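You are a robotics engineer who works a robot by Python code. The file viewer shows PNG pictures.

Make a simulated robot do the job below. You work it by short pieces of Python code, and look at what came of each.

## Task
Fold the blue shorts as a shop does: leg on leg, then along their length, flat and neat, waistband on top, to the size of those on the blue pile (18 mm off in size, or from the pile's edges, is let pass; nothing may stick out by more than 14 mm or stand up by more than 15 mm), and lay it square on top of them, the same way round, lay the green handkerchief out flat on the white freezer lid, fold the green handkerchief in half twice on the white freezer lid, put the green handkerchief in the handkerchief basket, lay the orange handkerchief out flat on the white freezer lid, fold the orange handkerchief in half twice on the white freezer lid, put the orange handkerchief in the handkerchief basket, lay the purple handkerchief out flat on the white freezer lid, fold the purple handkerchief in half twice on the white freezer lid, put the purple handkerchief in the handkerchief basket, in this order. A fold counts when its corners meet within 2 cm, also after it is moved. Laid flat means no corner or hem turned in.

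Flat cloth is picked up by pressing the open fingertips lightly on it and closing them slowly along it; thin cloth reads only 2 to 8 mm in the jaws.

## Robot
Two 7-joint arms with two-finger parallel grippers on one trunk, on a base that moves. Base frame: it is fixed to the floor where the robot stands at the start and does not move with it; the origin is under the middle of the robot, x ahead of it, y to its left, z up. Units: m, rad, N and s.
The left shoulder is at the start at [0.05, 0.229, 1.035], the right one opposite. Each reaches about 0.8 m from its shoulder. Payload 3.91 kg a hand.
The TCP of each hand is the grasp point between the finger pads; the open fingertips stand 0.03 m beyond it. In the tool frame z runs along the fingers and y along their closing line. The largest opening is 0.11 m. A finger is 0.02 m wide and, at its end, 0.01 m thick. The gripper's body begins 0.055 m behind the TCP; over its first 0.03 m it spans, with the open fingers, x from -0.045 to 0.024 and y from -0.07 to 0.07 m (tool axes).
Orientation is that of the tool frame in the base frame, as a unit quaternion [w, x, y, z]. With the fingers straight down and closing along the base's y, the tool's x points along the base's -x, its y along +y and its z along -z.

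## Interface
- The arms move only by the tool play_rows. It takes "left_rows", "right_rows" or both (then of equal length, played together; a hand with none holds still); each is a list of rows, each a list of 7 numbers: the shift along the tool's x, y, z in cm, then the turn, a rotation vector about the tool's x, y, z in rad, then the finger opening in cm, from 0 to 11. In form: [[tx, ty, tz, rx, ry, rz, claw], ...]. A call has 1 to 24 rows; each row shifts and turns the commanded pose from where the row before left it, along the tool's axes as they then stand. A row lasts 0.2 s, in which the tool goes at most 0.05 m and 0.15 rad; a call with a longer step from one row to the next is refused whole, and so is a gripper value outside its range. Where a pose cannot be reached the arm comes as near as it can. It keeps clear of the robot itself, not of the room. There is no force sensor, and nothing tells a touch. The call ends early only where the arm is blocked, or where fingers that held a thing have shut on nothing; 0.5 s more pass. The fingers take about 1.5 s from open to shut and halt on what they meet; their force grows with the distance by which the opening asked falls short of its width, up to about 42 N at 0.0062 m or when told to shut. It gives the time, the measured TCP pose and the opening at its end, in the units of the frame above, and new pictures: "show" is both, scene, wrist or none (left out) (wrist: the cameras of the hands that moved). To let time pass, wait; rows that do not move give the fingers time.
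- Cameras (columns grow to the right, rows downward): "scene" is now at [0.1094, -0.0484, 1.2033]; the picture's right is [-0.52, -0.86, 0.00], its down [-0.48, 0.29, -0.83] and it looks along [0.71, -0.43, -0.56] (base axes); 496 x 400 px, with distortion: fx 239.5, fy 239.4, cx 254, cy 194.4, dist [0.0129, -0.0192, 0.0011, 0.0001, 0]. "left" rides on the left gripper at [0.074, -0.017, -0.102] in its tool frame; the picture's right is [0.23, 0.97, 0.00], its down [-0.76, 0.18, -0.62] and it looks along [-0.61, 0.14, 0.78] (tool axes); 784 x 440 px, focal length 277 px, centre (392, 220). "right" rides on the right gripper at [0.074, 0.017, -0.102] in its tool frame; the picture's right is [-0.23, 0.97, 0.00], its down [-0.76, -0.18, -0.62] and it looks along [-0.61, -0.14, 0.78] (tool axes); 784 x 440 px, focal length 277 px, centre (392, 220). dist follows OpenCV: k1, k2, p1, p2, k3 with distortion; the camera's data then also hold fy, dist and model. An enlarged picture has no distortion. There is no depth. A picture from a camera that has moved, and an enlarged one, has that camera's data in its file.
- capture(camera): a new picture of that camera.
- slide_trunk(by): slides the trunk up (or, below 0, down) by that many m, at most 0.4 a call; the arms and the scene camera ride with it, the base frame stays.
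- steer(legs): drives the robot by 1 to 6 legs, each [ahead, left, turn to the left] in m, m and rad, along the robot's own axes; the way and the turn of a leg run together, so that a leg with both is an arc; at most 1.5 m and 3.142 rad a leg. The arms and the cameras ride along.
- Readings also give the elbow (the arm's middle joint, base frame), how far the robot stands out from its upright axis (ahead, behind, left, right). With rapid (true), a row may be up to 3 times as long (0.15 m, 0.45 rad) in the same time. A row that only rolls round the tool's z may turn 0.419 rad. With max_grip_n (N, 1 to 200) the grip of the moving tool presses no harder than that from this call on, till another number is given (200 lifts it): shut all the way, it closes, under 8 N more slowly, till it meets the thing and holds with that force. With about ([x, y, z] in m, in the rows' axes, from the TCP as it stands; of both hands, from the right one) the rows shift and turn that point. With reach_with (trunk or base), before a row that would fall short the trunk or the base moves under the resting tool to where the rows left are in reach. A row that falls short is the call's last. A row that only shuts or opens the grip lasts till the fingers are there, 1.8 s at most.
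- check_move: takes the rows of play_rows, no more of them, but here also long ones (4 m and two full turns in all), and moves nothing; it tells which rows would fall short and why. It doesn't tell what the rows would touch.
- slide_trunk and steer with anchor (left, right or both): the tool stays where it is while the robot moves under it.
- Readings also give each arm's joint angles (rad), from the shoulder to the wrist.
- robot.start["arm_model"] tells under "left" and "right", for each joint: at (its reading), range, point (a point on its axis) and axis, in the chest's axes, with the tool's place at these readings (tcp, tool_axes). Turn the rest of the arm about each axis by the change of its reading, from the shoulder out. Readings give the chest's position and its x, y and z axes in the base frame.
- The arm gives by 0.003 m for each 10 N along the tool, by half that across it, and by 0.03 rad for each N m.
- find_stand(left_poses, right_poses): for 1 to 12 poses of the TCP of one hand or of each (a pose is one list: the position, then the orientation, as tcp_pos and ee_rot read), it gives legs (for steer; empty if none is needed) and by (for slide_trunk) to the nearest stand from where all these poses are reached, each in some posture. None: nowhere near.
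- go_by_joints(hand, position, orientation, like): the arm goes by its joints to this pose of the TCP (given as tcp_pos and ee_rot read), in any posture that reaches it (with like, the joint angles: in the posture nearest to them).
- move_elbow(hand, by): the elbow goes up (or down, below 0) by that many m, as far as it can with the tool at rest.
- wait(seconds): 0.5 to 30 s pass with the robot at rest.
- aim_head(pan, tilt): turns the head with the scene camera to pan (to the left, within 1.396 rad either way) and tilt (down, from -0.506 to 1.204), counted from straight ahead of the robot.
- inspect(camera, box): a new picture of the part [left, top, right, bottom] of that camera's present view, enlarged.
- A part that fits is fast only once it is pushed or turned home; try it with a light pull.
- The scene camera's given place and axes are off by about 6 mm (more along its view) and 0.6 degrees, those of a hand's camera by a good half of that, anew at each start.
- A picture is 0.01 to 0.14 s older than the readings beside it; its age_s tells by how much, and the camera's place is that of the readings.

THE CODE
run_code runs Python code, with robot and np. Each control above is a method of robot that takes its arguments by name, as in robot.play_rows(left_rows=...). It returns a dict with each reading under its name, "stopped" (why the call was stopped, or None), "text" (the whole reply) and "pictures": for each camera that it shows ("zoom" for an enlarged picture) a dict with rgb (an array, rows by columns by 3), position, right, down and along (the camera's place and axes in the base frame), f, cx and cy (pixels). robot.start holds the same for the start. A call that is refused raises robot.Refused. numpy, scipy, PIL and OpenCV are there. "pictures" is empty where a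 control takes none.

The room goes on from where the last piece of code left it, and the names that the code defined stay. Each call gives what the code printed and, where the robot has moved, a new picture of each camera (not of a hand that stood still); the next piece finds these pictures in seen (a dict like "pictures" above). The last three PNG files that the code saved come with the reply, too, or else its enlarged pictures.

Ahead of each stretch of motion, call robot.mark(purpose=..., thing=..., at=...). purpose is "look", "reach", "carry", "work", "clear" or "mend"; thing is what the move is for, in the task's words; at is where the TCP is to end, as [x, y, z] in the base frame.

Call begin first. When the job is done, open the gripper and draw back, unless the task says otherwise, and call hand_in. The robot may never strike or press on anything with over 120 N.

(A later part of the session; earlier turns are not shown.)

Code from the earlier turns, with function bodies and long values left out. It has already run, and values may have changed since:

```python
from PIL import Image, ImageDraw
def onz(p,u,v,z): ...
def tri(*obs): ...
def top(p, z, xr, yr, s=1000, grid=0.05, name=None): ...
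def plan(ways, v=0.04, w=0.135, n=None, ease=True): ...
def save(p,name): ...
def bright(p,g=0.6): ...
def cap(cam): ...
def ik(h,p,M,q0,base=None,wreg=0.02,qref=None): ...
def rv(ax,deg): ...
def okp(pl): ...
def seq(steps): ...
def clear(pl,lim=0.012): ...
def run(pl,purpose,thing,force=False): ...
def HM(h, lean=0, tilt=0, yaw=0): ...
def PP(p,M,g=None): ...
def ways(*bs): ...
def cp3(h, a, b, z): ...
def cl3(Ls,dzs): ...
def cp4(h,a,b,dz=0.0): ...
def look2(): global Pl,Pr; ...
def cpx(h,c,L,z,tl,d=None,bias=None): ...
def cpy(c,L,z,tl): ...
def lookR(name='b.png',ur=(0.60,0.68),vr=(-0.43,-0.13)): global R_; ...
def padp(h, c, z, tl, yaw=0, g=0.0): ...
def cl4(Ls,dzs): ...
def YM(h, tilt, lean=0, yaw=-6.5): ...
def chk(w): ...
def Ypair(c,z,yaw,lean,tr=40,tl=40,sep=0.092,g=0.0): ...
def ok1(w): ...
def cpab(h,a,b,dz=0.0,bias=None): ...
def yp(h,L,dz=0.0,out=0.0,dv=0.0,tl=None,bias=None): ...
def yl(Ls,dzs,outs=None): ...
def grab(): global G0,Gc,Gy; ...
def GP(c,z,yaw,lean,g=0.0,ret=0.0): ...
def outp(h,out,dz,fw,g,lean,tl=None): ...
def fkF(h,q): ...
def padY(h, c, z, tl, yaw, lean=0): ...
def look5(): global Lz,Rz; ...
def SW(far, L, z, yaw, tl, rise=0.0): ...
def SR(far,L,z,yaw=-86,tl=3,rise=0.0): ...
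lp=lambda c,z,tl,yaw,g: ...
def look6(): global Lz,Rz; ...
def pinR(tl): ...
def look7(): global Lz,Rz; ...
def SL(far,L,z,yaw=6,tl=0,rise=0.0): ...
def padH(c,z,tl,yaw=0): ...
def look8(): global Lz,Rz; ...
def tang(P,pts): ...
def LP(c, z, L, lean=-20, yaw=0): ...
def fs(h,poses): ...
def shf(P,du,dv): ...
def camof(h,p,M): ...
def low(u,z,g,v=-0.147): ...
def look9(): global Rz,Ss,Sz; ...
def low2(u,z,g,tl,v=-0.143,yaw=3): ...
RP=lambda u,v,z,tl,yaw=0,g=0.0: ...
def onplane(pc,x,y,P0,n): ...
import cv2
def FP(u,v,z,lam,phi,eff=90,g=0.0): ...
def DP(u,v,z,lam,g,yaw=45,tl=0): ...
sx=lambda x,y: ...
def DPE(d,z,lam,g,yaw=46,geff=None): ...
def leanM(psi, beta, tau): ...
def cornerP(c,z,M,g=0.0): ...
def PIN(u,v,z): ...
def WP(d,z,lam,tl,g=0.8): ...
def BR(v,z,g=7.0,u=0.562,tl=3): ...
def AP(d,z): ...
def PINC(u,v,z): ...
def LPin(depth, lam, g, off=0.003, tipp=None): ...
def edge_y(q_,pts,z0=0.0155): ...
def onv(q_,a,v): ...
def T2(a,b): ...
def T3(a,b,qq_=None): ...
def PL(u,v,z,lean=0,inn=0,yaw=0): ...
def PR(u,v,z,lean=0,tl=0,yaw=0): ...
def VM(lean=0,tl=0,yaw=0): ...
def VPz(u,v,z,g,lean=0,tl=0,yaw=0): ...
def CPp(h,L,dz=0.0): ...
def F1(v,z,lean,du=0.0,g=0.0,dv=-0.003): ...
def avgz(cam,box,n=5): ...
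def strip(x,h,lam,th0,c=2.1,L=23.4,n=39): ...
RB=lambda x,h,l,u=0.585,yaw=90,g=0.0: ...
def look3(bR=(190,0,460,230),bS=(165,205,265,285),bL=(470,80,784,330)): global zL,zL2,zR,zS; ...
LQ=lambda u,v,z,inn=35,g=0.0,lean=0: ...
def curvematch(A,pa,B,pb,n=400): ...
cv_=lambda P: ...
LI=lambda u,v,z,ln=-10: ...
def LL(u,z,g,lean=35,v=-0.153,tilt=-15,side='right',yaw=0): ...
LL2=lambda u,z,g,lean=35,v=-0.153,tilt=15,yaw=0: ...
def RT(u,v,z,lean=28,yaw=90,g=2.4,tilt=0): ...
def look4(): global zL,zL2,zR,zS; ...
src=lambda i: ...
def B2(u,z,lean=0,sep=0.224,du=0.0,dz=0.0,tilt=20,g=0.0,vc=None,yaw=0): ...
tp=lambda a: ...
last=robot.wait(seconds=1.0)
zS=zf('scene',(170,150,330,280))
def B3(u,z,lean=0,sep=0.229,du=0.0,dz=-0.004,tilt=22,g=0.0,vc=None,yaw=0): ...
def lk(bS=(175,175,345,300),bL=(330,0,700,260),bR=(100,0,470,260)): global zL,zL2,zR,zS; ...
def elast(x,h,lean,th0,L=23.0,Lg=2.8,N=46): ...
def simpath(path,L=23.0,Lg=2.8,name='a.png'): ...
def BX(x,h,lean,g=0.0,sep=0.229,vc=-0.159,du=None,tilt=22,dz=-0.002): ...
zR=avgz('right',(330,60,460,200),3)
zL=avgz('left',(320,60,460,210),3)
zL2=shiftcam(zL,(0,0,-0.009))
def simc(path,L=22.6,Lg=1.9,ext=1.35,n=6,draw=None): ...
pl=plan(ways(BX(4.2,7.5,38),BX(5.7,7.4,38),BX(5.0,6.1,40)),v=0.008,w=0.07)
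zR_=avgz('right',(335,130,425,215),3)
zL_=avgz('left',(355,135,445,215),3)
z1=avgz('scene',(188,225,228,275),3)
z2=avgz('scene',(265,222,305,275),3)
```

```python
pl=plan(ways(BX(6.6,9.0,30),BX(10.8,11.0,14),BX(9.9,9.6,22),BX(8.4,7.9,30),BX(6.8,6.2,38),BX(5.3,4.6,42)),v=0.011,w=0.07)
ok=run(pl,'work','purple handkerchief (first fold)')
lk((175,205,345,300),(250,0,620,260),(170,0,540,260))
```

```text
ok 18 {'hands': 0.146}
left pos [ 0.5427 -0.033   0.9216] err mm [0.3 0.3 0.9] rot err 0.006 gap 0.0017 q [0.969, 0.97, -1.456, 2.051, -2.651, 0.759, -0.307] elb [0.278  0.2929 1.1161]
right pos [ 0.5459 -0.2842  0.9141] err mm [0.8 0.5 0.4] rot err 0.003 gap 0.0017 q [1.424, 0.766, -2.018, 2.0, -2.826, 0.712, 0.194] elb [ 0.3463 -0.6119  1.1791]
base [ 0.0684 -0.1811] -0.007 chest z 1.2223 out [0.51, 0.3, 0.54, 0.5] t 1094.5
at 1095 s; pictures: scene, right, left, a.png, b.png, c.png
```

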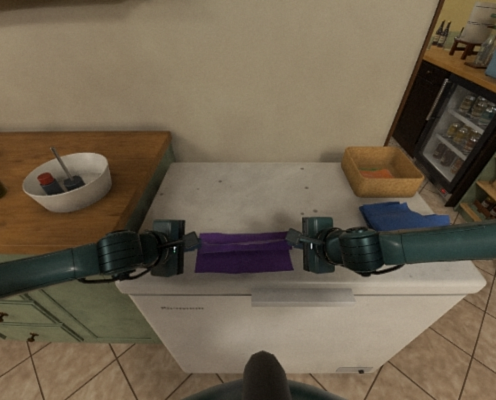

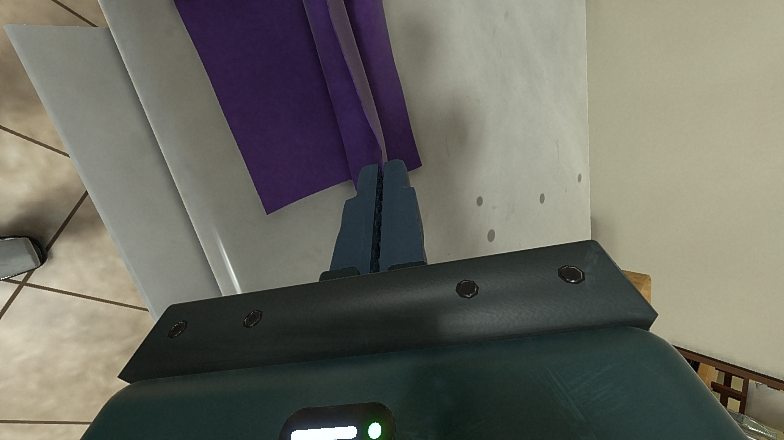

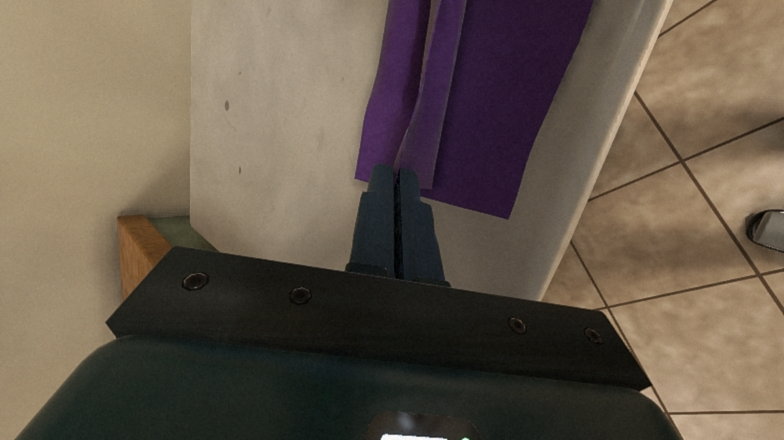

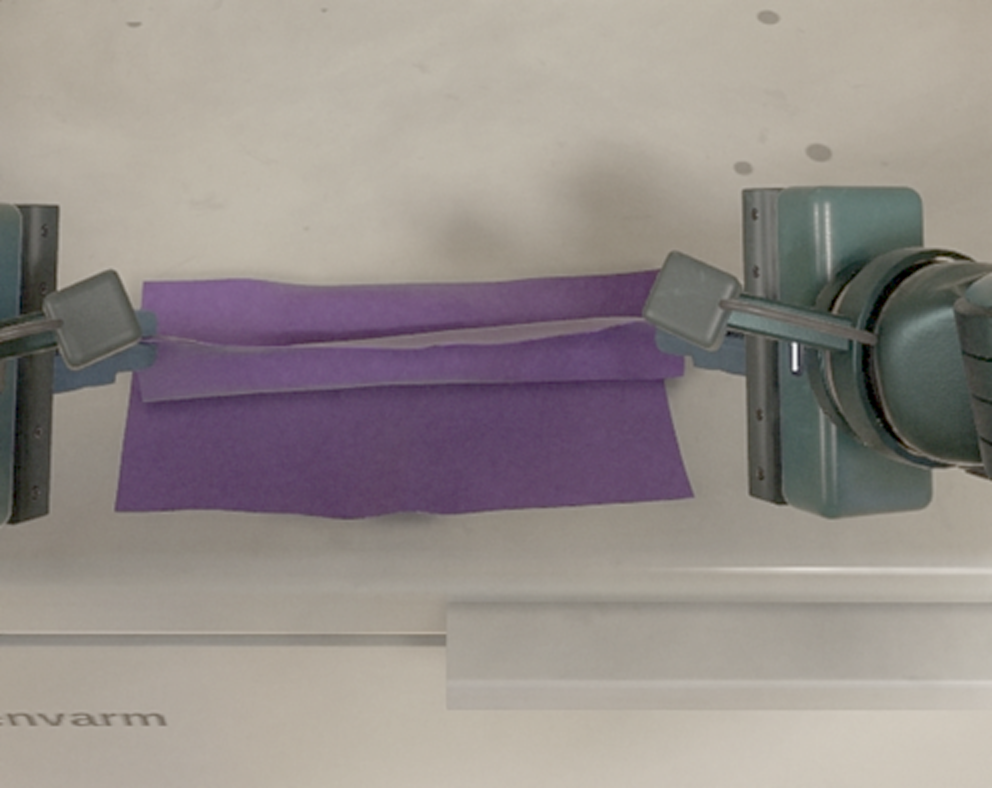

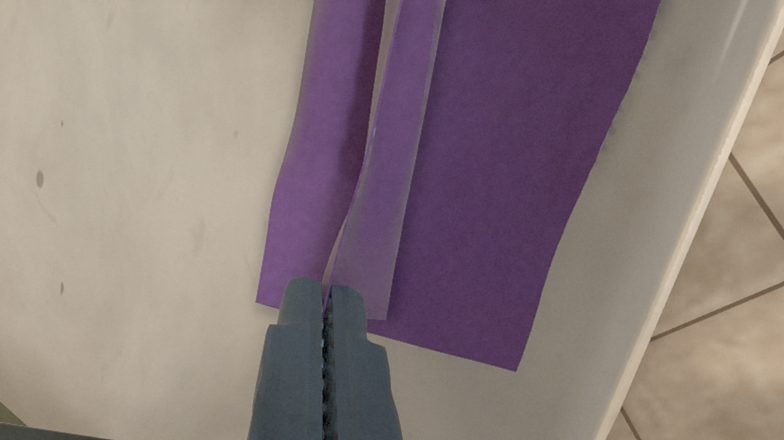

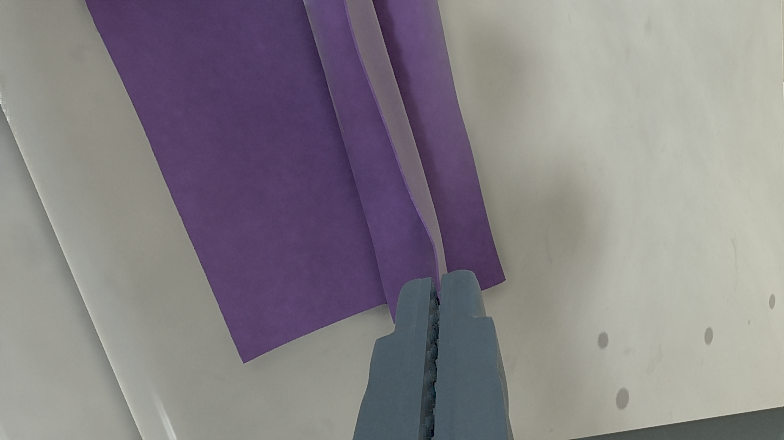

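```python
print('c1',onz(zL,517,371,0.8555),'c2',onz(zR,244,363,0.847))
print('bellyL',[np.round(onz(zL,386,320,z),4) for z in (0.86,0.865,0.87)]);print('foldL',[np.round(onz(zL,256,302,z),4) for z in (0.86,0.865,0.87)]);print('foldR',[np.round(onz(zR,505,280,z),4) for z in (0.852,0.857,0.862)])
pl=plan(ways(BX(3.4,3.3,44),BX(1.9,2.2,45),BX(1.1,1.5,45)),v=0.009,w=0.07)
ok=run(pl,'work','purple handkerchief (first fold)')
lk((175,205,345,300),(250,0,620,260),(170,0,540,260))
```

```text
c1 [ 0.5066 -0.0368  0.8555] c2 [ 0.5107 -0.2791  0.847 ]
bellyL [array([ 0.5572, -0.0409,  0.86  ]), array([ 0.5547, -0.0417,  0.865 ]), array([ 0.5521, -0.0424,  0.87  ])]
foldL [array([ 0.6258, -0.0309,  0.86  ]), array([ 0.6212, -0.032 ,  0.865 ]), array([ 0.6165, -0.0331,  0.87  ])]
foldR [array([ 0.6296, -0.2773,  0.852 ]), array([ 0.6251, -0.2766,  0.857 ]), array([ 0.6207, -0.2759,  0.862 ])]
ok 6 {'hands': 0.146}
left pos [ 0.4995 -0.0334  0.8898] err mm [ 0.2 -0.1  1.1] rot err 0.005 gap 0.0017 q [0.422, 0.934, -1.018, 2.129, -2.852, 0.803, -0.466] elb [0.2101 0.2871 1.046 ]
right pos [ 0.5025 -0.2848  0.881 ] err mm [ 0.5 -0.1 -0.7] rot err 0.004 gap 0.0017 q [0.087, 0.51, -0.593, 2.075, -2.861, 0.986, -0.951] elb [ 0.1553 -0.5506  0.9489]
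base [ 0.0685 -0.1812] -0.007 chest z 1.2226 out [0.47, 0.3, 0.54, 0.44] t 1096.3
at 1096 s; pictures: scene, right, left, a.png, b.png, c.png
```

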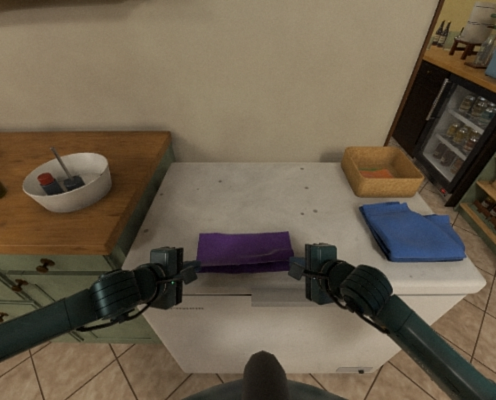

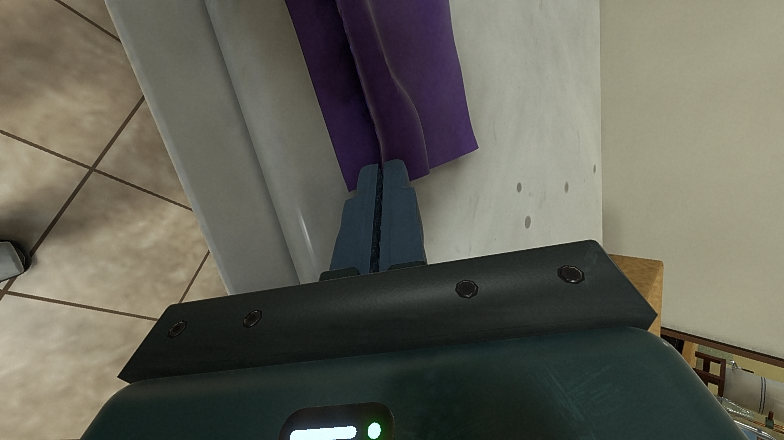

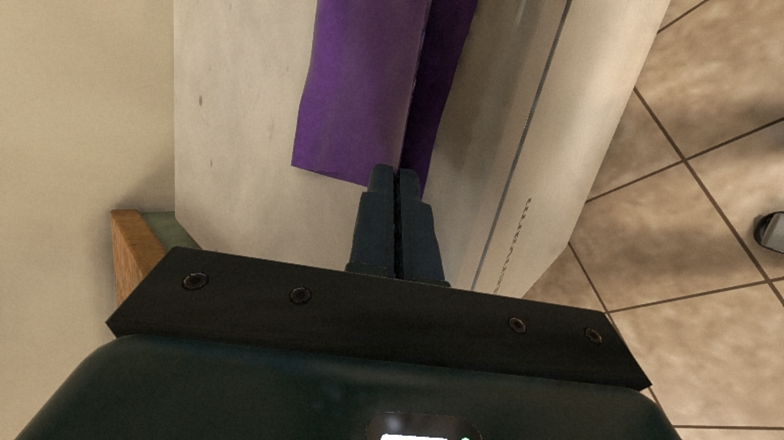

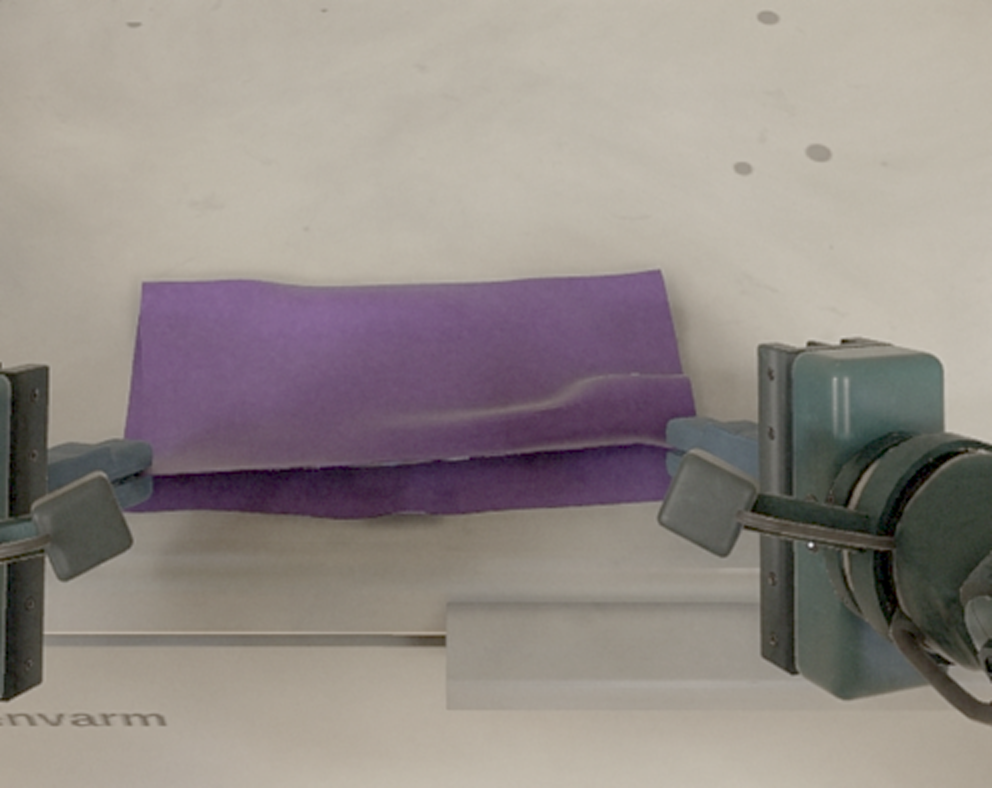

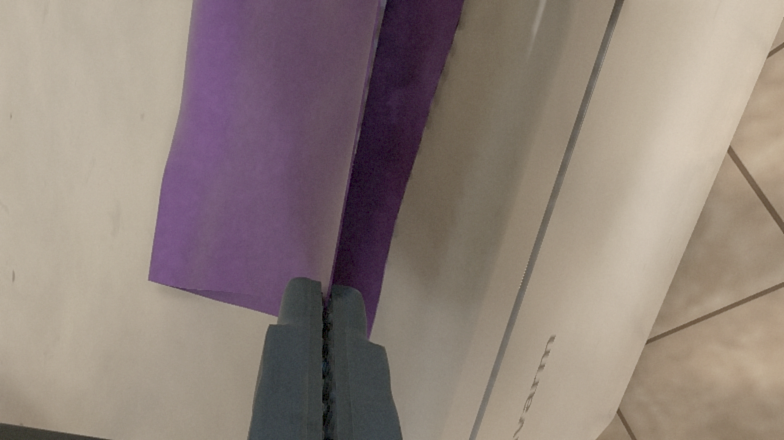

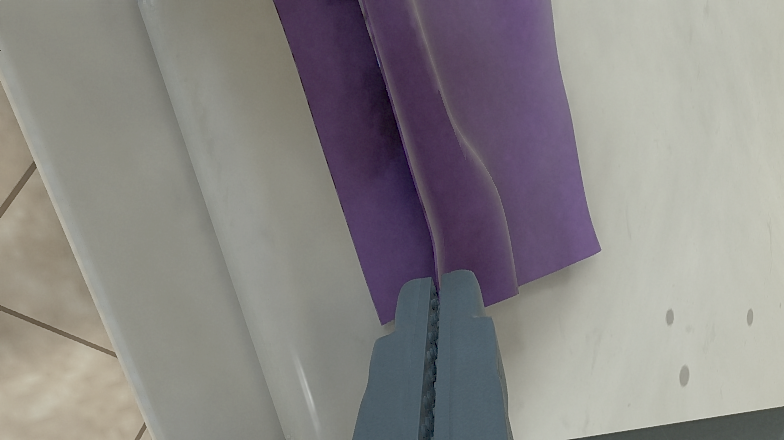

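```python
print('c2',onz(zR,382,325,0.847),'foldR',[np.round(onz(zR,601,250,z),4) for z in (0.852,0.857,0.862)],'foldL',[np.round(onz(zL,149,280,z),4) for z in (0.86,0.865,0.87)])
print('hump end',tri((zS,689/2,376/2),(zR,519,293)),[np.round(onz(zR,519,293,z),4) for z in (0.852,0.857,0.862,0.87)])
print('fold end',tri((zS,660/2,270/2),(zR,601,250)),tri((zS,143/2,283/2),(zL2,149,280)))
zR_=avgz('right',(335,70,495,200),3);save(bright(zR_,0.45),'c.png')
zL_=avgz('left',(280,100,440,215),3);save(bright(zL_,0.4),'b.png')
z1=avgz('scene',(245,225,305,275),3);Image.fromarray(cv2.resize(bright(z1,0.45)['rgb'],None,fx=2,fy=2,interpolation=cv2.INTER_CUBIC)).save('a.png')
```

```text
c2 [ 0.5072 -0.2761  0.847 ] foldR [array([ 0.6248, -0.2739,  0.852 ]), array([ 0.6174, -0.2731,  0.857 ]), array([ 0.61  , -0.2724,  0.862 ])] foldL [array([ 0.6311, -0.0302,  0.86  ]), array([ 0.6231, -0.0316,  0.865 ]), array([ 0.6151, -0.033 ,  0.87  ])]
hump end (array([ 0.5584, -0.2814,  0.8611]), [0.003, 0.003]) [array([ 0.5671, -0.2801,  0.852 ]), array([ 0.562 , -0.2792,  0.857 ]), array([ 0.5568, -0.2782,  0.862 ]), array([ 0.5485, -0.2766,  0.87  ])]
fold end (array([ 0.6277, -0.2773,  0.8509]), [0.0032, 0.0032]) (array([ 0.6122, -0.0333,  0.8628]), [0.0002, 0.0002])
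at 1096 s; pictures: c.png, b.png, a.png
```

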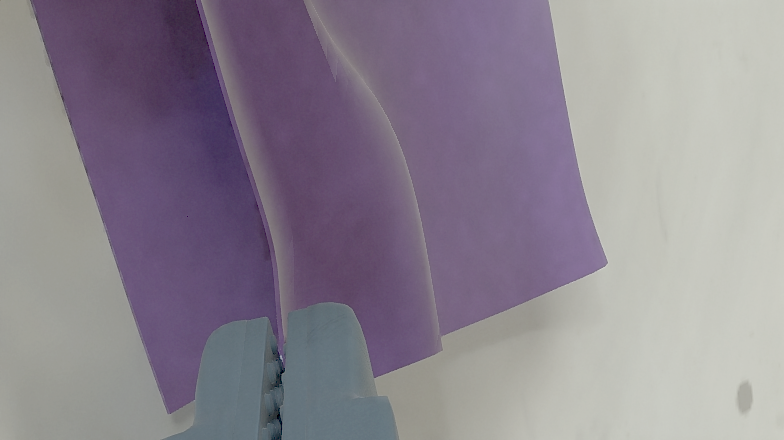

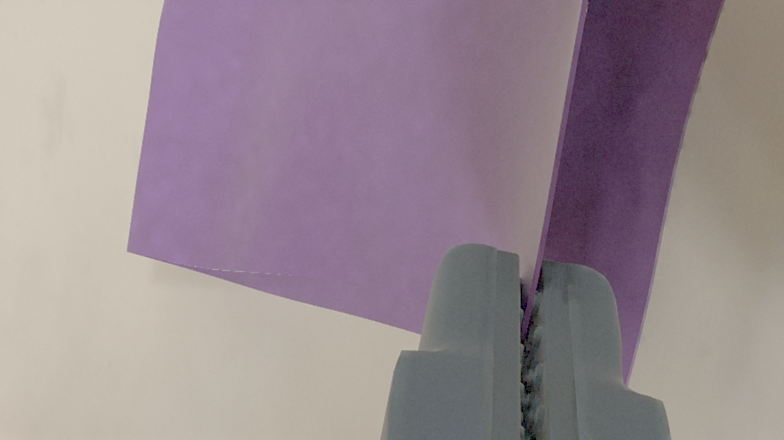

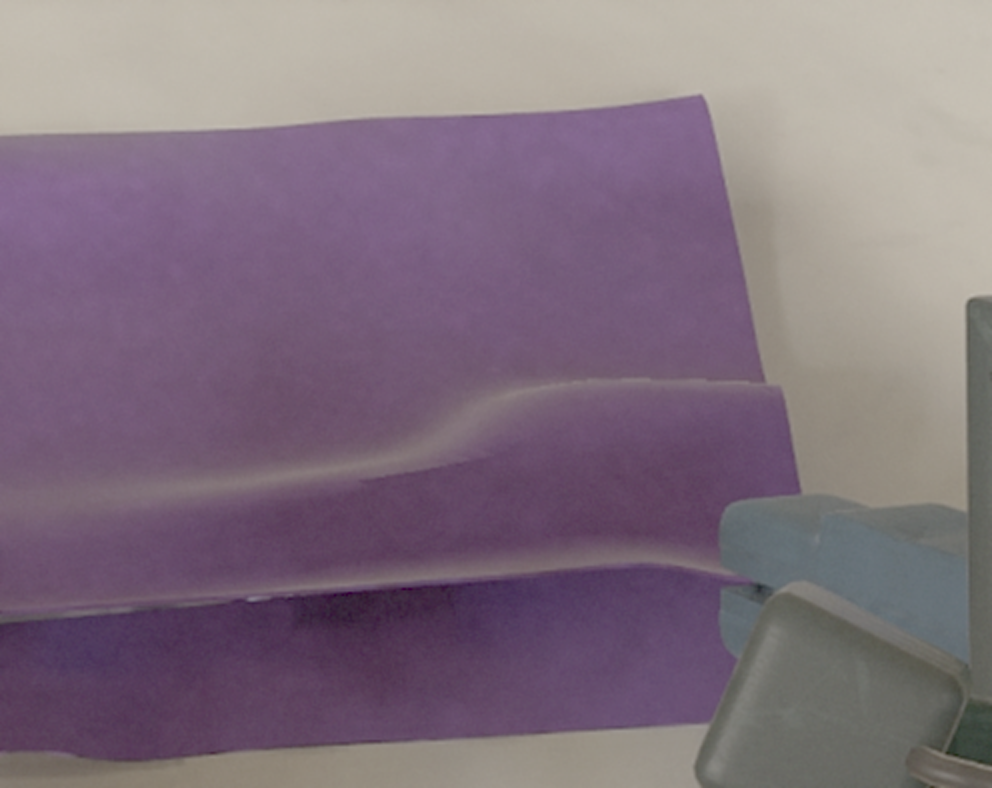

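```python
b=BX(0.4,1.4,45);bl=BX(1.0,1.35,45)
pl=plan({'right':[b['right']],'left':[bl['left']]},v=0.003,w=0.07)
ok=run(pl,'work','purple handkerchief (first fold)')
lk((175,205,345,300),(280,80,500,240),(300,70,520,230))
```

```text
ok 3 {'hands': 0.146}
right pos [ 0.4963 -0.2847  0.8802] err mm [ 1.3  0.1 -0.5] rot err 0.007 gap 0.0017 q [-0.051, 0.309, -0.401, 2.093, -2.859, 1.052, -1.211] elb [ 0.1181 -0.4956  0.924 ]
left pos [ 0.4984 -0.0333  0.8878] err mm [ 0.  -0.1  0.6] rot err 0.005 gap 0.0017 q [0.396, 0.925, -0.993, 2.128, -2.854, 0.805, -0.485] elb [0.2063 0.2861 1.042 ]
base [ 0.0685 -0.1812] -0.007 chest z 1.2223 out [0.46, 0.3, 0.54, 0.38] t 1097.5
at 1098 s; pictures: scene, right, a.png, b.png, c.png
```

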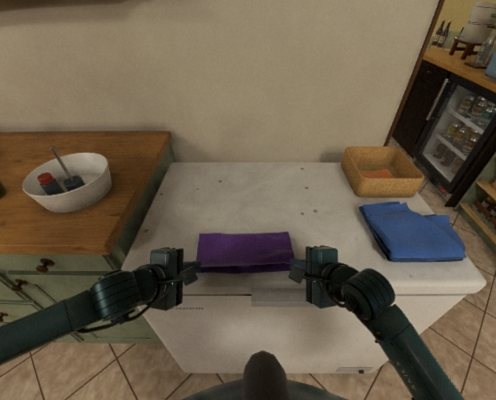

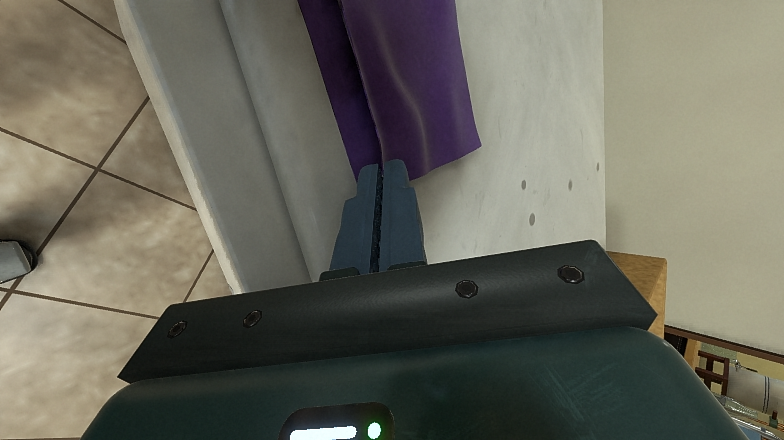

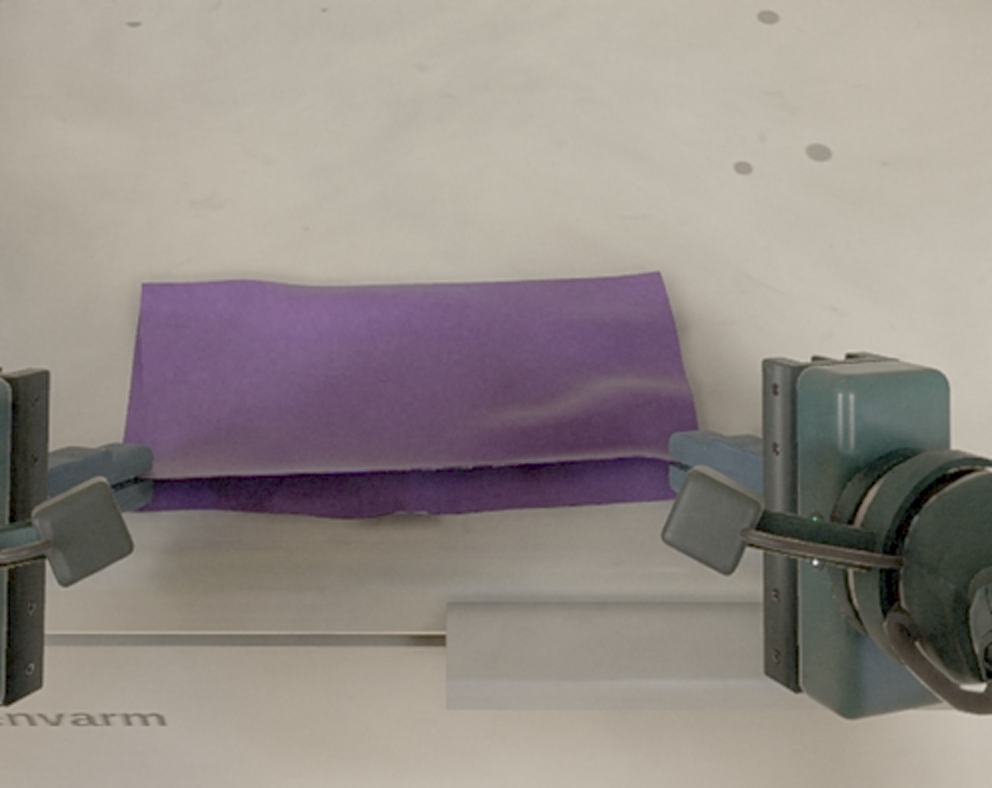

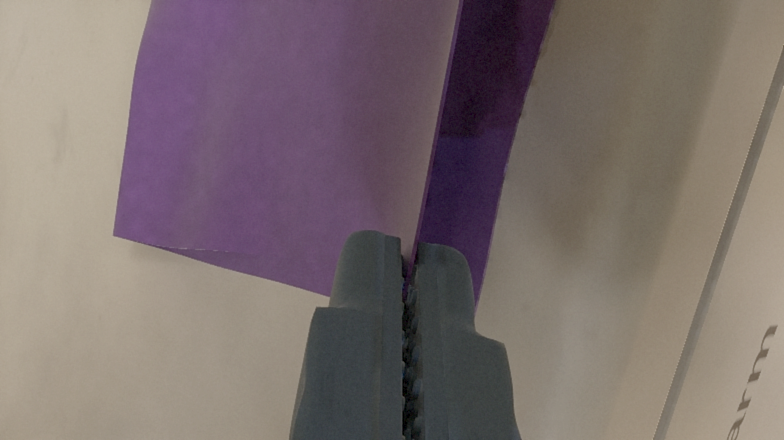

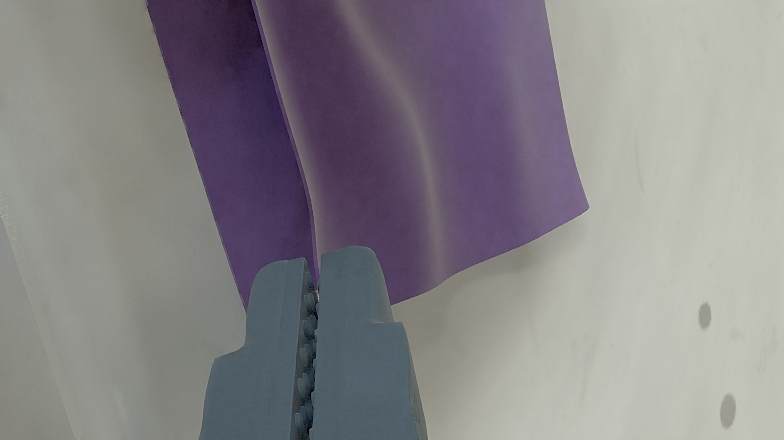

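```python
def BXX(xl,xr,h,lean,g,tilt=22,sep=0.229):
    return {'left':BX(xl,h,lean,g,tilt=tilt,sep=sep)['left'],'right':BX(xr,h,lean,g,tilt=tilt,sep=sep)['right']}
o1=BXX(1.0,0.4,1.55,45,0.6);o2=BXX(0.9,0.3,1.7,45,1.1)
out=ways(BXX(-0.2,-0.8,1.8,44,1.2),BXX(-1.5,-2.1,2.2,41,1.2),BXX(-2.0,-2.4,3.8,33,1.0),BXX(0.5,0.5,6.0,18,0.0),BXX(4.5,4.5,6.5,4,0.0,tilt=16,sep=0.215))
pl=seq([({h:[o1[h],o2[h],o2[h]] for h in o1},dict(raw=True)),(out,dict(v=0.011,w=0.09))])
ok=run(pl,'clear','purple handkerchief')
lk((175,205,345,300),(330,60,620,280),(170,50,460,270))
```

```text
ok 16 {'hands': 0.101}
right pos [ 0.5543 -0.2744  0.9401] err mm [ 0.6  0.4 -0.7] rot err 0.006 gap 0.0 q [0.691, 0.297, -0.602, 1.642, -2.3, 1.799, -0.846] elb [ 0.3182 -0.4895  1.001 ]
left pos [ 0.5512 -0.0433  0.9482] err mm [ 0.2 -0.1  0.4] rot err 0.008 gap 0.0 q [0.944, 0.649, -0.998, 1.7, -1.916, 1.52, -0.707] elb [0.3336 0.2215 1.08  ]
base [ 0.0684 -0.1811] -0.007 chest z 1.2213 out [0.54, 0.3, 0.48, 0.38] t 1101.2
at 1101 s; pictures: scene, right, left, a.png, b.png, c.png
```

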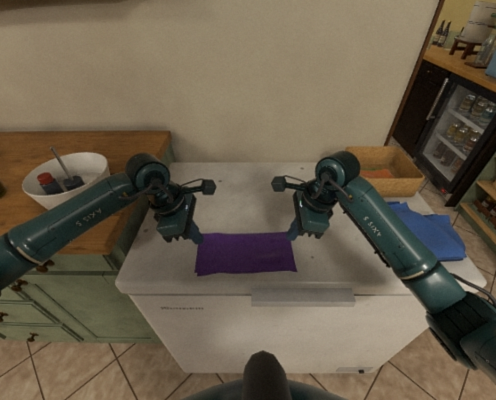

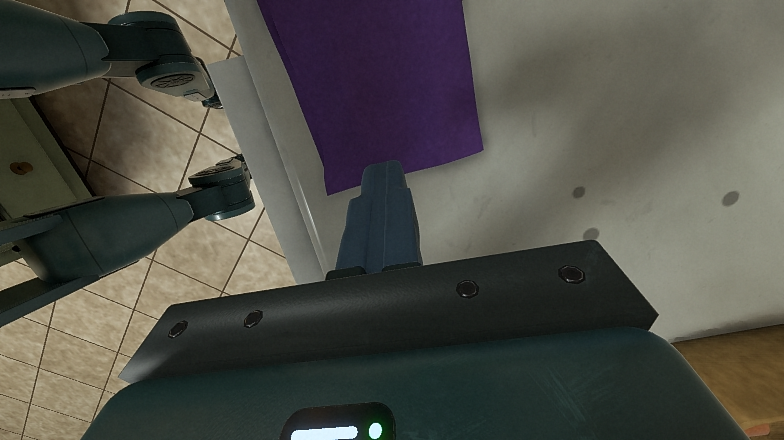

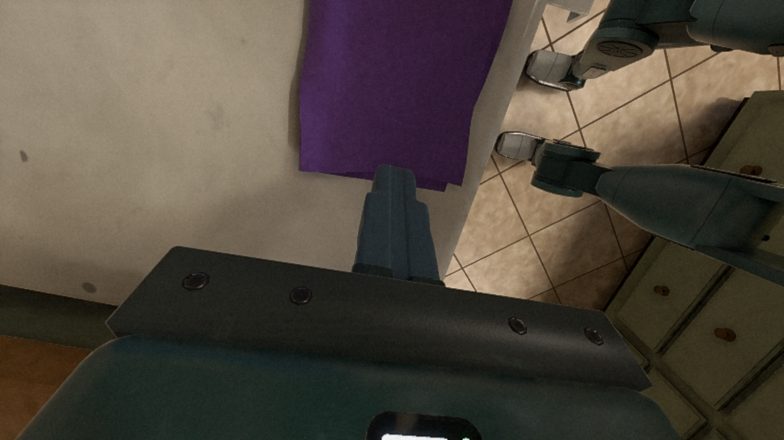

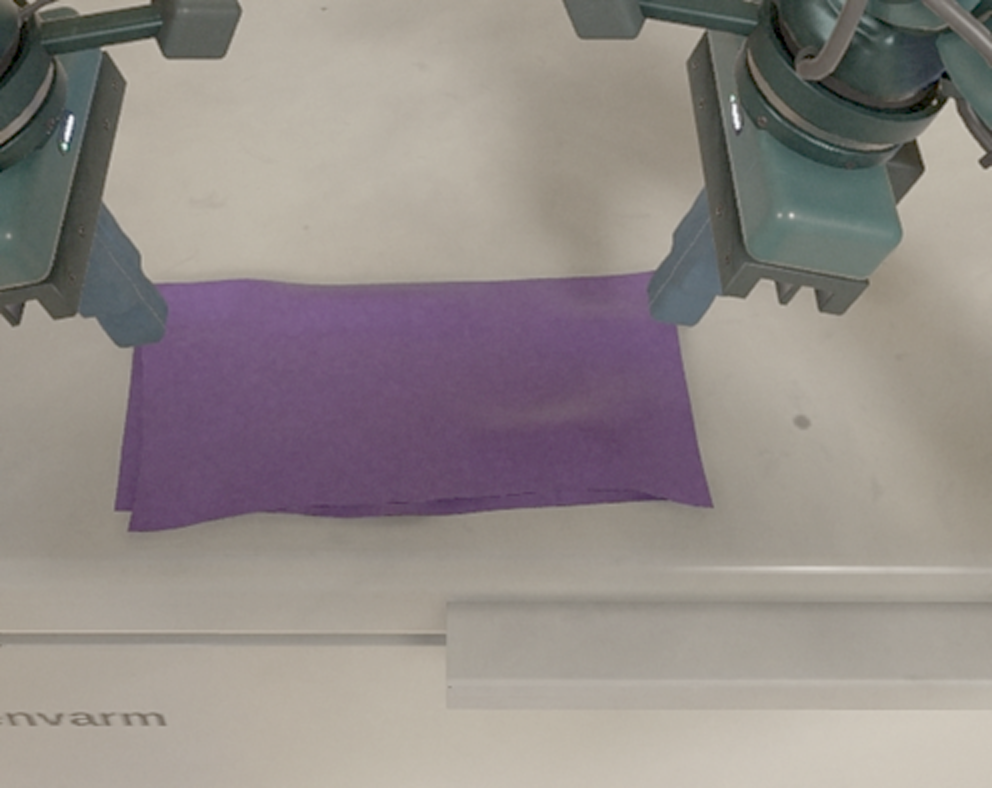

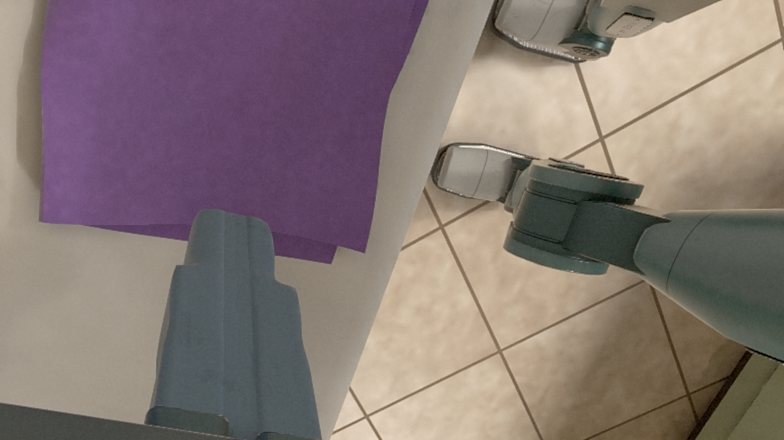

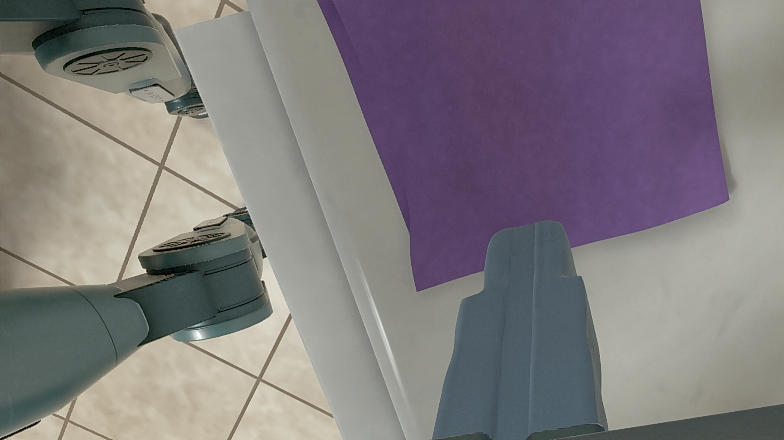

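```python
print('c1',onz(zL,332,264,0.8555),'c4',onz(zL,365,253,0.856),'foldL',[np.round(onz(zL,39,221,z),4) for z in (0.86,0.865)])
print('c3',onz(zR,417,292,0.848),'foldR',[np.round(onz(zR,729,199,z),4) for z in (0.852,0.857)])
Lc=cap('left');Rc=cap('right')
a=top(bright(Lc,0.55),0.861,(0.48,0.66),(-0.17,-0.01),s=4000,grid=0.01);b=top(bright(Rc,0.55),0.853,(0.48,0.66),(-0.31,-0.15),s=4000,grid=0.01)
Image.fromarray(np.hstack([a,b])).save('a.png')
```

```text
c1 [ 0.5067 -0.0365  0.8555] c4 [ 0.4955 -0.0437  0.856 ] foldL [array([ 0.6197, -0.0298,  0.86  ]), array([ 0.6183, -0.0313,  0.865 ])]
c3 [ 0.5048 -0.2837  0.848 ] foldR [array([ 0.6282, -0.2738,  0.852 ]), array([ 0.6267, -0.2728,  0.857 ])]
at 1101 s; pictures: a.png
```

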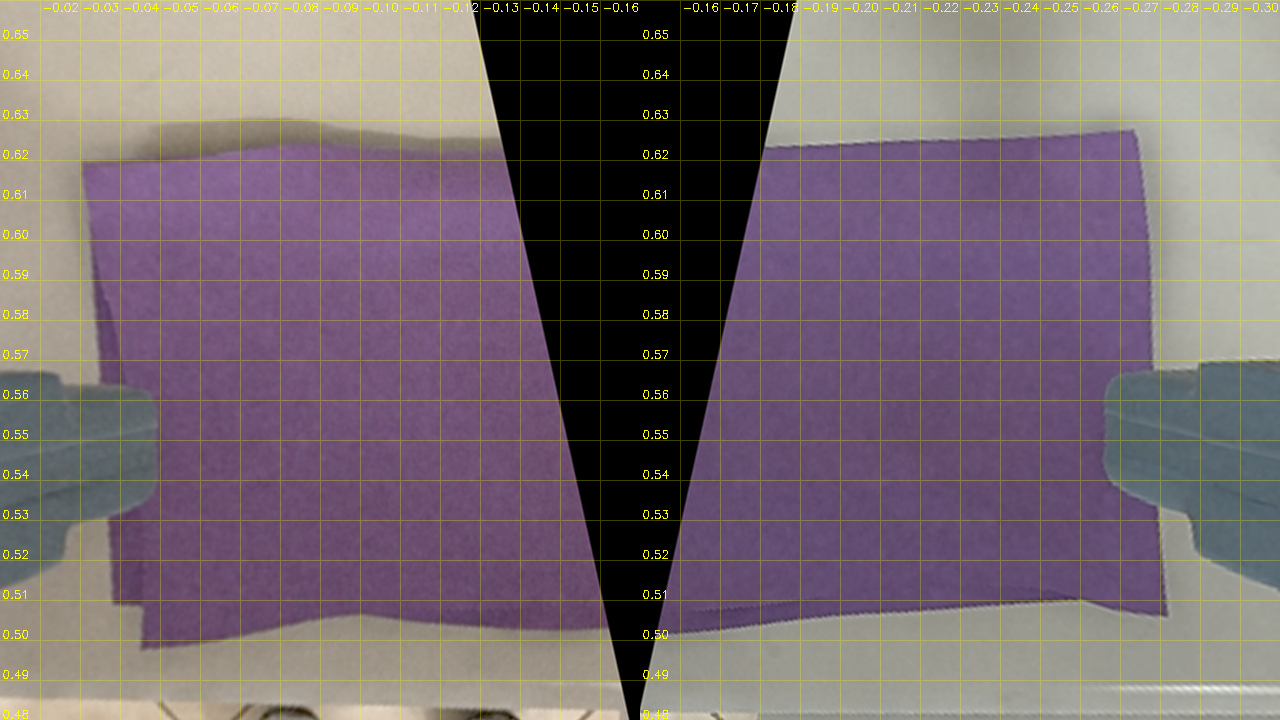

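```python
ZP={'right':0.8450,'left':0.8530}
def PRS(h,uf,v,dz=0.0,g=7.2,tilt=18):
    s=1 if h=='right' else -1
    return PP((uf-g/200-0.005,v+s*0.007,ZP[h]+dz+0.008*np.sin(np.radians(tilt))),HM(h,0,tilt),g)
def pressat(l,r,hl=0.024):
    w=[]
    for du,dz in ((-0.004,hl),(-0.003,0.014),(0,0.003),(0,0.0)):
        w.append({'left':PRS('left',l[0]+du,l[1],dz),'right':PRS('right',r[0]+du,r[1],dz)})
    return w
def lifted(l,r,dz=0.02): return {'left':PRS('left',l[0],l[1],dz),'right':PRS('right',r[0],r[1],dz)}
A=((0.614,-0.117),(0.619,-0.265));B=((0.613,-0.045),(0.615,-0.192))
pl=seq([(ways(*pressat(*A)),dict(v=0.014,w=0.1)),({h:[pressat(*A)[-1][h]] for h in ('left','right')},dict(raw=True)),(ways(lifted(*A,0.022)),dict(v=0.012))])
ok=run(pl,'work','purple handkerchief (press the fold)')
lk((175,205,345,300),(240,40,620,280),(150,30,560,270))
```

```text
ok 11 {'hands': 0.031}
right pos [ 0.5783 -0.2666  0.8978] err mm [ 0.3  0.7 -0.2] rot err 0.005 gap 0.0719 q [0.726, 0.255, -0.646, 1.407, -2.271, 1.684, -0.932] elb [ 0.3285 -0.4764  1.0061]
left pos [ 0.5724 -0.1154  0.9064] err mm [-0.6 -0.7  0.4] rot err 0.004 gap 0.0719 q [0.96, 0.417, -1.073, 1.44, -1.948, 1.449, -0.723] elb [0.3624 0.1574 1.063 ]
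base [ 0.0684 -0.1811] -0.007 chest z 1.2223 out [0.57, 0.3, 0.41, 0.37] t 1103.9
at 1104 s; pictures: scene, right, left, a.png, b.png, c.png
```

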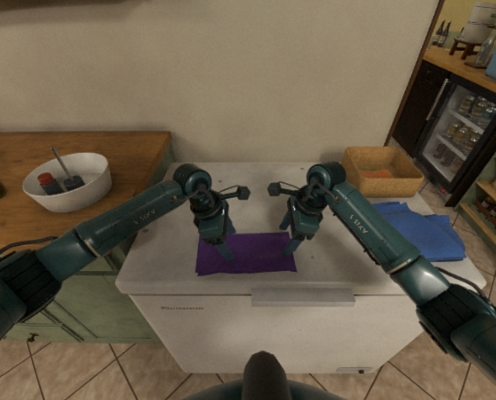

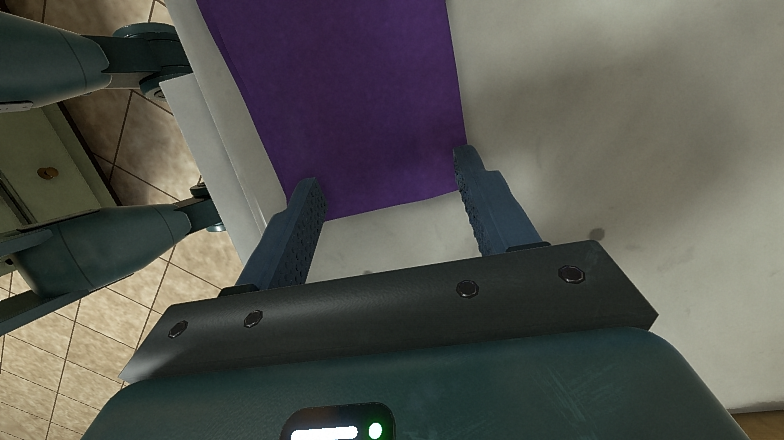

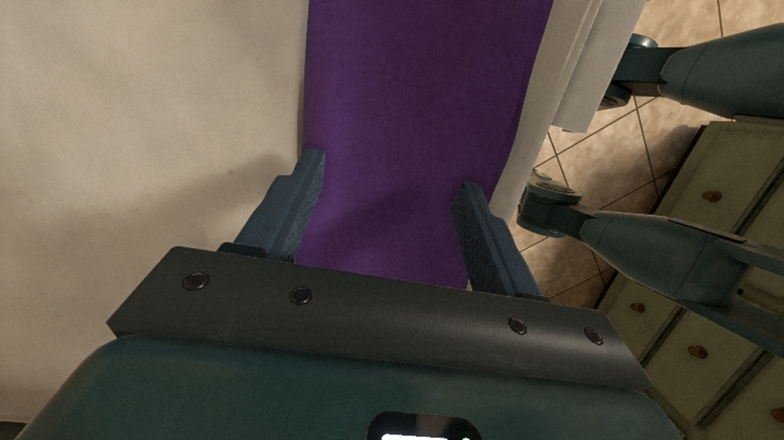

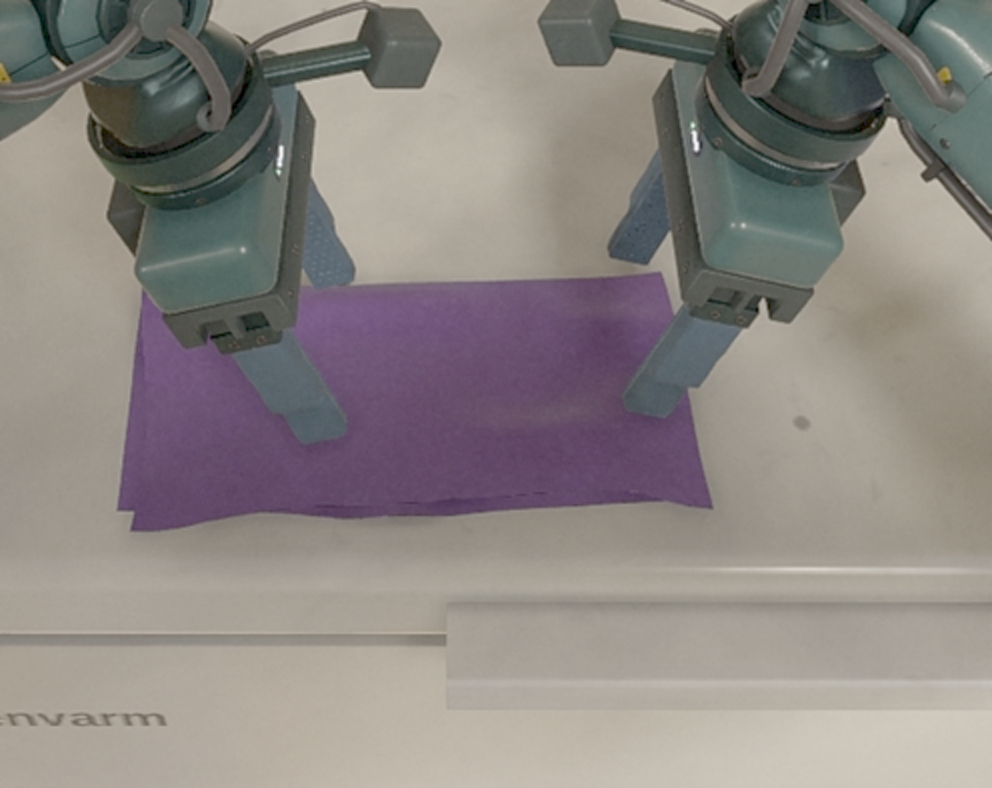

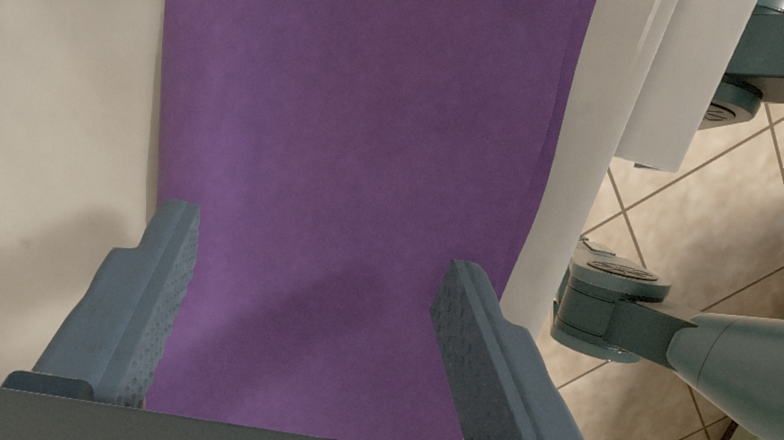

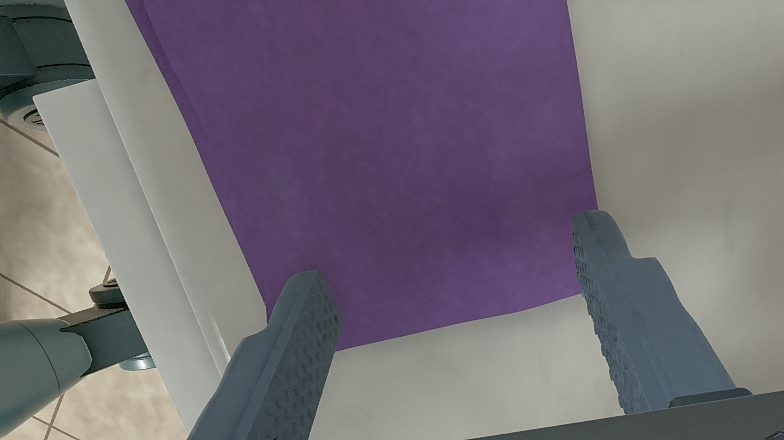

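```python
TL2={'left':9,'right':27}
A2={'left':(0.614,-0.072),'right':(0.617,-0.222)}
Cs=np.array([0.566,-0.157,0])
def RIG(dz,yaw,c,du=0.0):
    o={};Rz_=rv([0,0,1],yaw)
    for h in A2:
        p,M,g=PRS(h,A2[h][0]+du,A2[h][1],dz,7.2,TL2[h]);o[h]=(np.array([c[0],c[1],0])+Rz_@(p-Cs),Rz_@M,g)
    return o
dn=ways(RIG(0.024,0,Cs,-0.004),RIG(0.014,0,Cs,-0.003),RIG(0.003,0,Cs),RIG(0.0005,0,Cs))
rot=ways(RIG(0.0005,-22,(0.588,-0.148)),RIG(0.0005,-46,(0.598,-0.135)),RIG(0.0005,-70,(0.596,-0.12)),RIG(0.0005,-91.7,(0.588,-0.107)),RIG(0.0005,-91.7,(0.561,-0.106)))
pl=seq([(dn,dict(v=0.014,w=0.1)),(rot,dict(v=0.013,w=0.085))]);print(len(pl['left']),okp(pl),clear(pl))
for h in ('right','left'):
    qq=np.array(last[h+'_joint angles'])
    for w in [dn[h][-1]]+rot[h]:
        qq,e1,e2_,el=ik(h,w[0],w[1],qq);print(h,round(e1*1000,1),round(e2_,3),np.round(qq,2),np.round(w[0]+0.03*w[1][:,2],3))
```

```text
26 left hand would fall short: row 17, 18, 19, 20, 21, 22 (row 17: the arm is stretched; short by 0.005 m and 0.087 rad; another posture of the arm reach {'hands': 0.031}
right 0.0 0.0 [ 0.67  0.2  -0.61  1.34 -2.23  1.55 -0.98] [ 0.576 -0.215  0.849]
right 0.0 0.0 [ 0.55  0.16 -0.57  1.51 -2.44  1.5  -0.58] [ 0.576 -0.206  0.849]
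right 0.0 0.0 [ 0.43  0.05 -0.58  1.65 -2.78  1.5  -0.12] [ 0.563 -0.182  0.849]
right 0.0 0.0 [ 0.61  0.14 -1.01  1.66 -2.84  1.5   0.69] [ 0.545 -0.149  0.849]
right 0.0 0.0 [ 0.78  0.02 -1.26  1.53 -2.84  1.62  1.28] [ 0.53  -0.115  0.849]
right 0.0 0.0 [ 0.77  0.04 -1.32  1.62 -2.84  1.67  1.35] [ 0.503 -0.114  0.849]
left 0.0 0.0 [ 0.97  0.45 -1.13  1.42 -2.01  1.5  -0.73] [ 0.573 -0.079  0.855]
left 0.0 0.0 [ 1.09  0.3  -1.16  1.05 -1.94  1.51 -1.3 ] [ 0.624 -0.078  0.855]
left 0.1 0.0 [ 1.2   0.08 -1.18  0.59 -1.91  1.5  -1.92] [ 0.659 -0.086  0.855]
left 4.7 0.022 [ 1.29 -0.16 -1.2   0.14 -1.92  1.46 -2.51] [ 0.672 -0.1    0.855]
left 6.6 0.031 [ 1.3  -0.2  -1.24  0.13 -1.95  1.47 -2.84] [ 0.666 -0.116  0.855]
left 0.0 0.0 [ 1.22 -0.02 -1.25  0.54 -1.95  1.57 -2.63] [ 0.639 -0.115  0.855]
at 1104 s; pictures: scene
```

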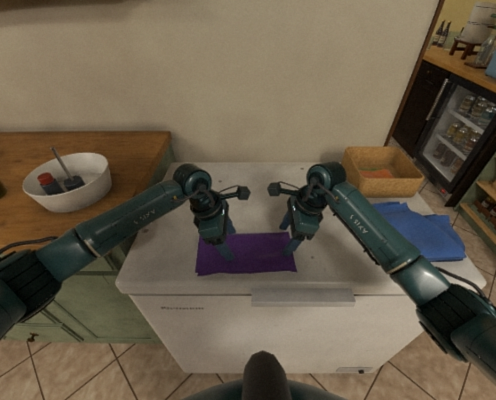

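```python
TL2={'left':4,'right':31}
dn=ways(RIG(0.024,0,Cs,-0.004),RIG(0.014,0,Cs,-0.003),RIG(0.003,0,Cs),RIG(0.0005,0,Cs))
rot=ways(RIG(0.0005,-22,(0.580,-0.142)),RIG(0.0005,-46,(0.583,-0.125)),RIG(0.0005,-70,(0.576,-0.112)),RIG(0.0005,-91.7,(0.562,-0.106)))
pl=seq([(dn,dict(v=0.014,w=0.1)),(rot,dict(v=0.012,w=0.08))]);print(len(pl['left']),okp(pl),clear(pl))
for h in ('right','left'):
    qq=np.array(last[h+'_joint angles'])
    for w in [dn[h][-1]]+rot[h]:
        qq,e1,e2_,el=ik(h,w[0],w[1],qq);print(h,round(e1*1000,1),round(e2_,3),np.round(qq,2),np.round(w[0]+0.03*w[1][:,2],3))
```

```text
26 ok {'hands': 0.03}
right 0.0 0.0 [ 0.64  0.2  -0.57  1.34 -2.18  1.53 -1.03] [ 0.576 -0.215  0.85 ]
right 0.0 0.0 [ 0.49  0.17 -0.54  1.56 -2.43  1.45 -0.6 ] [ 0.568 -0.2    0.85 ]
right 0.0 0.0 [ 0.34  0.04 -0.56  1.73 -2.83  1.45 -0.14] [ 0.548 -0.172  0.85 ]
right 0.0 0.0 [ 0.68  0.21 -1.19  1.75 -2.84  1.45  0.88] [ 0.525 -0.141  0.85 ]
right 0.0 0.0 [ 0.84  0.06 -1.42  1.64 -2.84  1.64  1.46] [ 0.504 -0.114  0.85 ]
left 0.0 0.0 [ 1.    0.42 -1.18  1.4  -2.06  1.56 -0.69] [ 0.573 -0.079  0.854]
left 0.0 0.0 [ 1.09  0.33 -1.2   1.14 -2.    1.52 -1.22] [ 0.616 -0.072  0.854]
left 0.0 0.0 [ 1.16  0.21 -1.24  0.88 -1.96  1.51 -1.75] [ 0.644 -0.076  0.854]
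left 0.0 0.0 [ 1.2   0.12 -1.28  0.73 -1.94  1.5  -2.2 ] [ 0.652 -0.092  0.854]
left 0.0 0.0 [ 1.21  0.08 -1.32  0.76 -1.94  1.51 -2.51] [ 0.64  -0.115  0.854]
at 1104 s; pictures: scene
```

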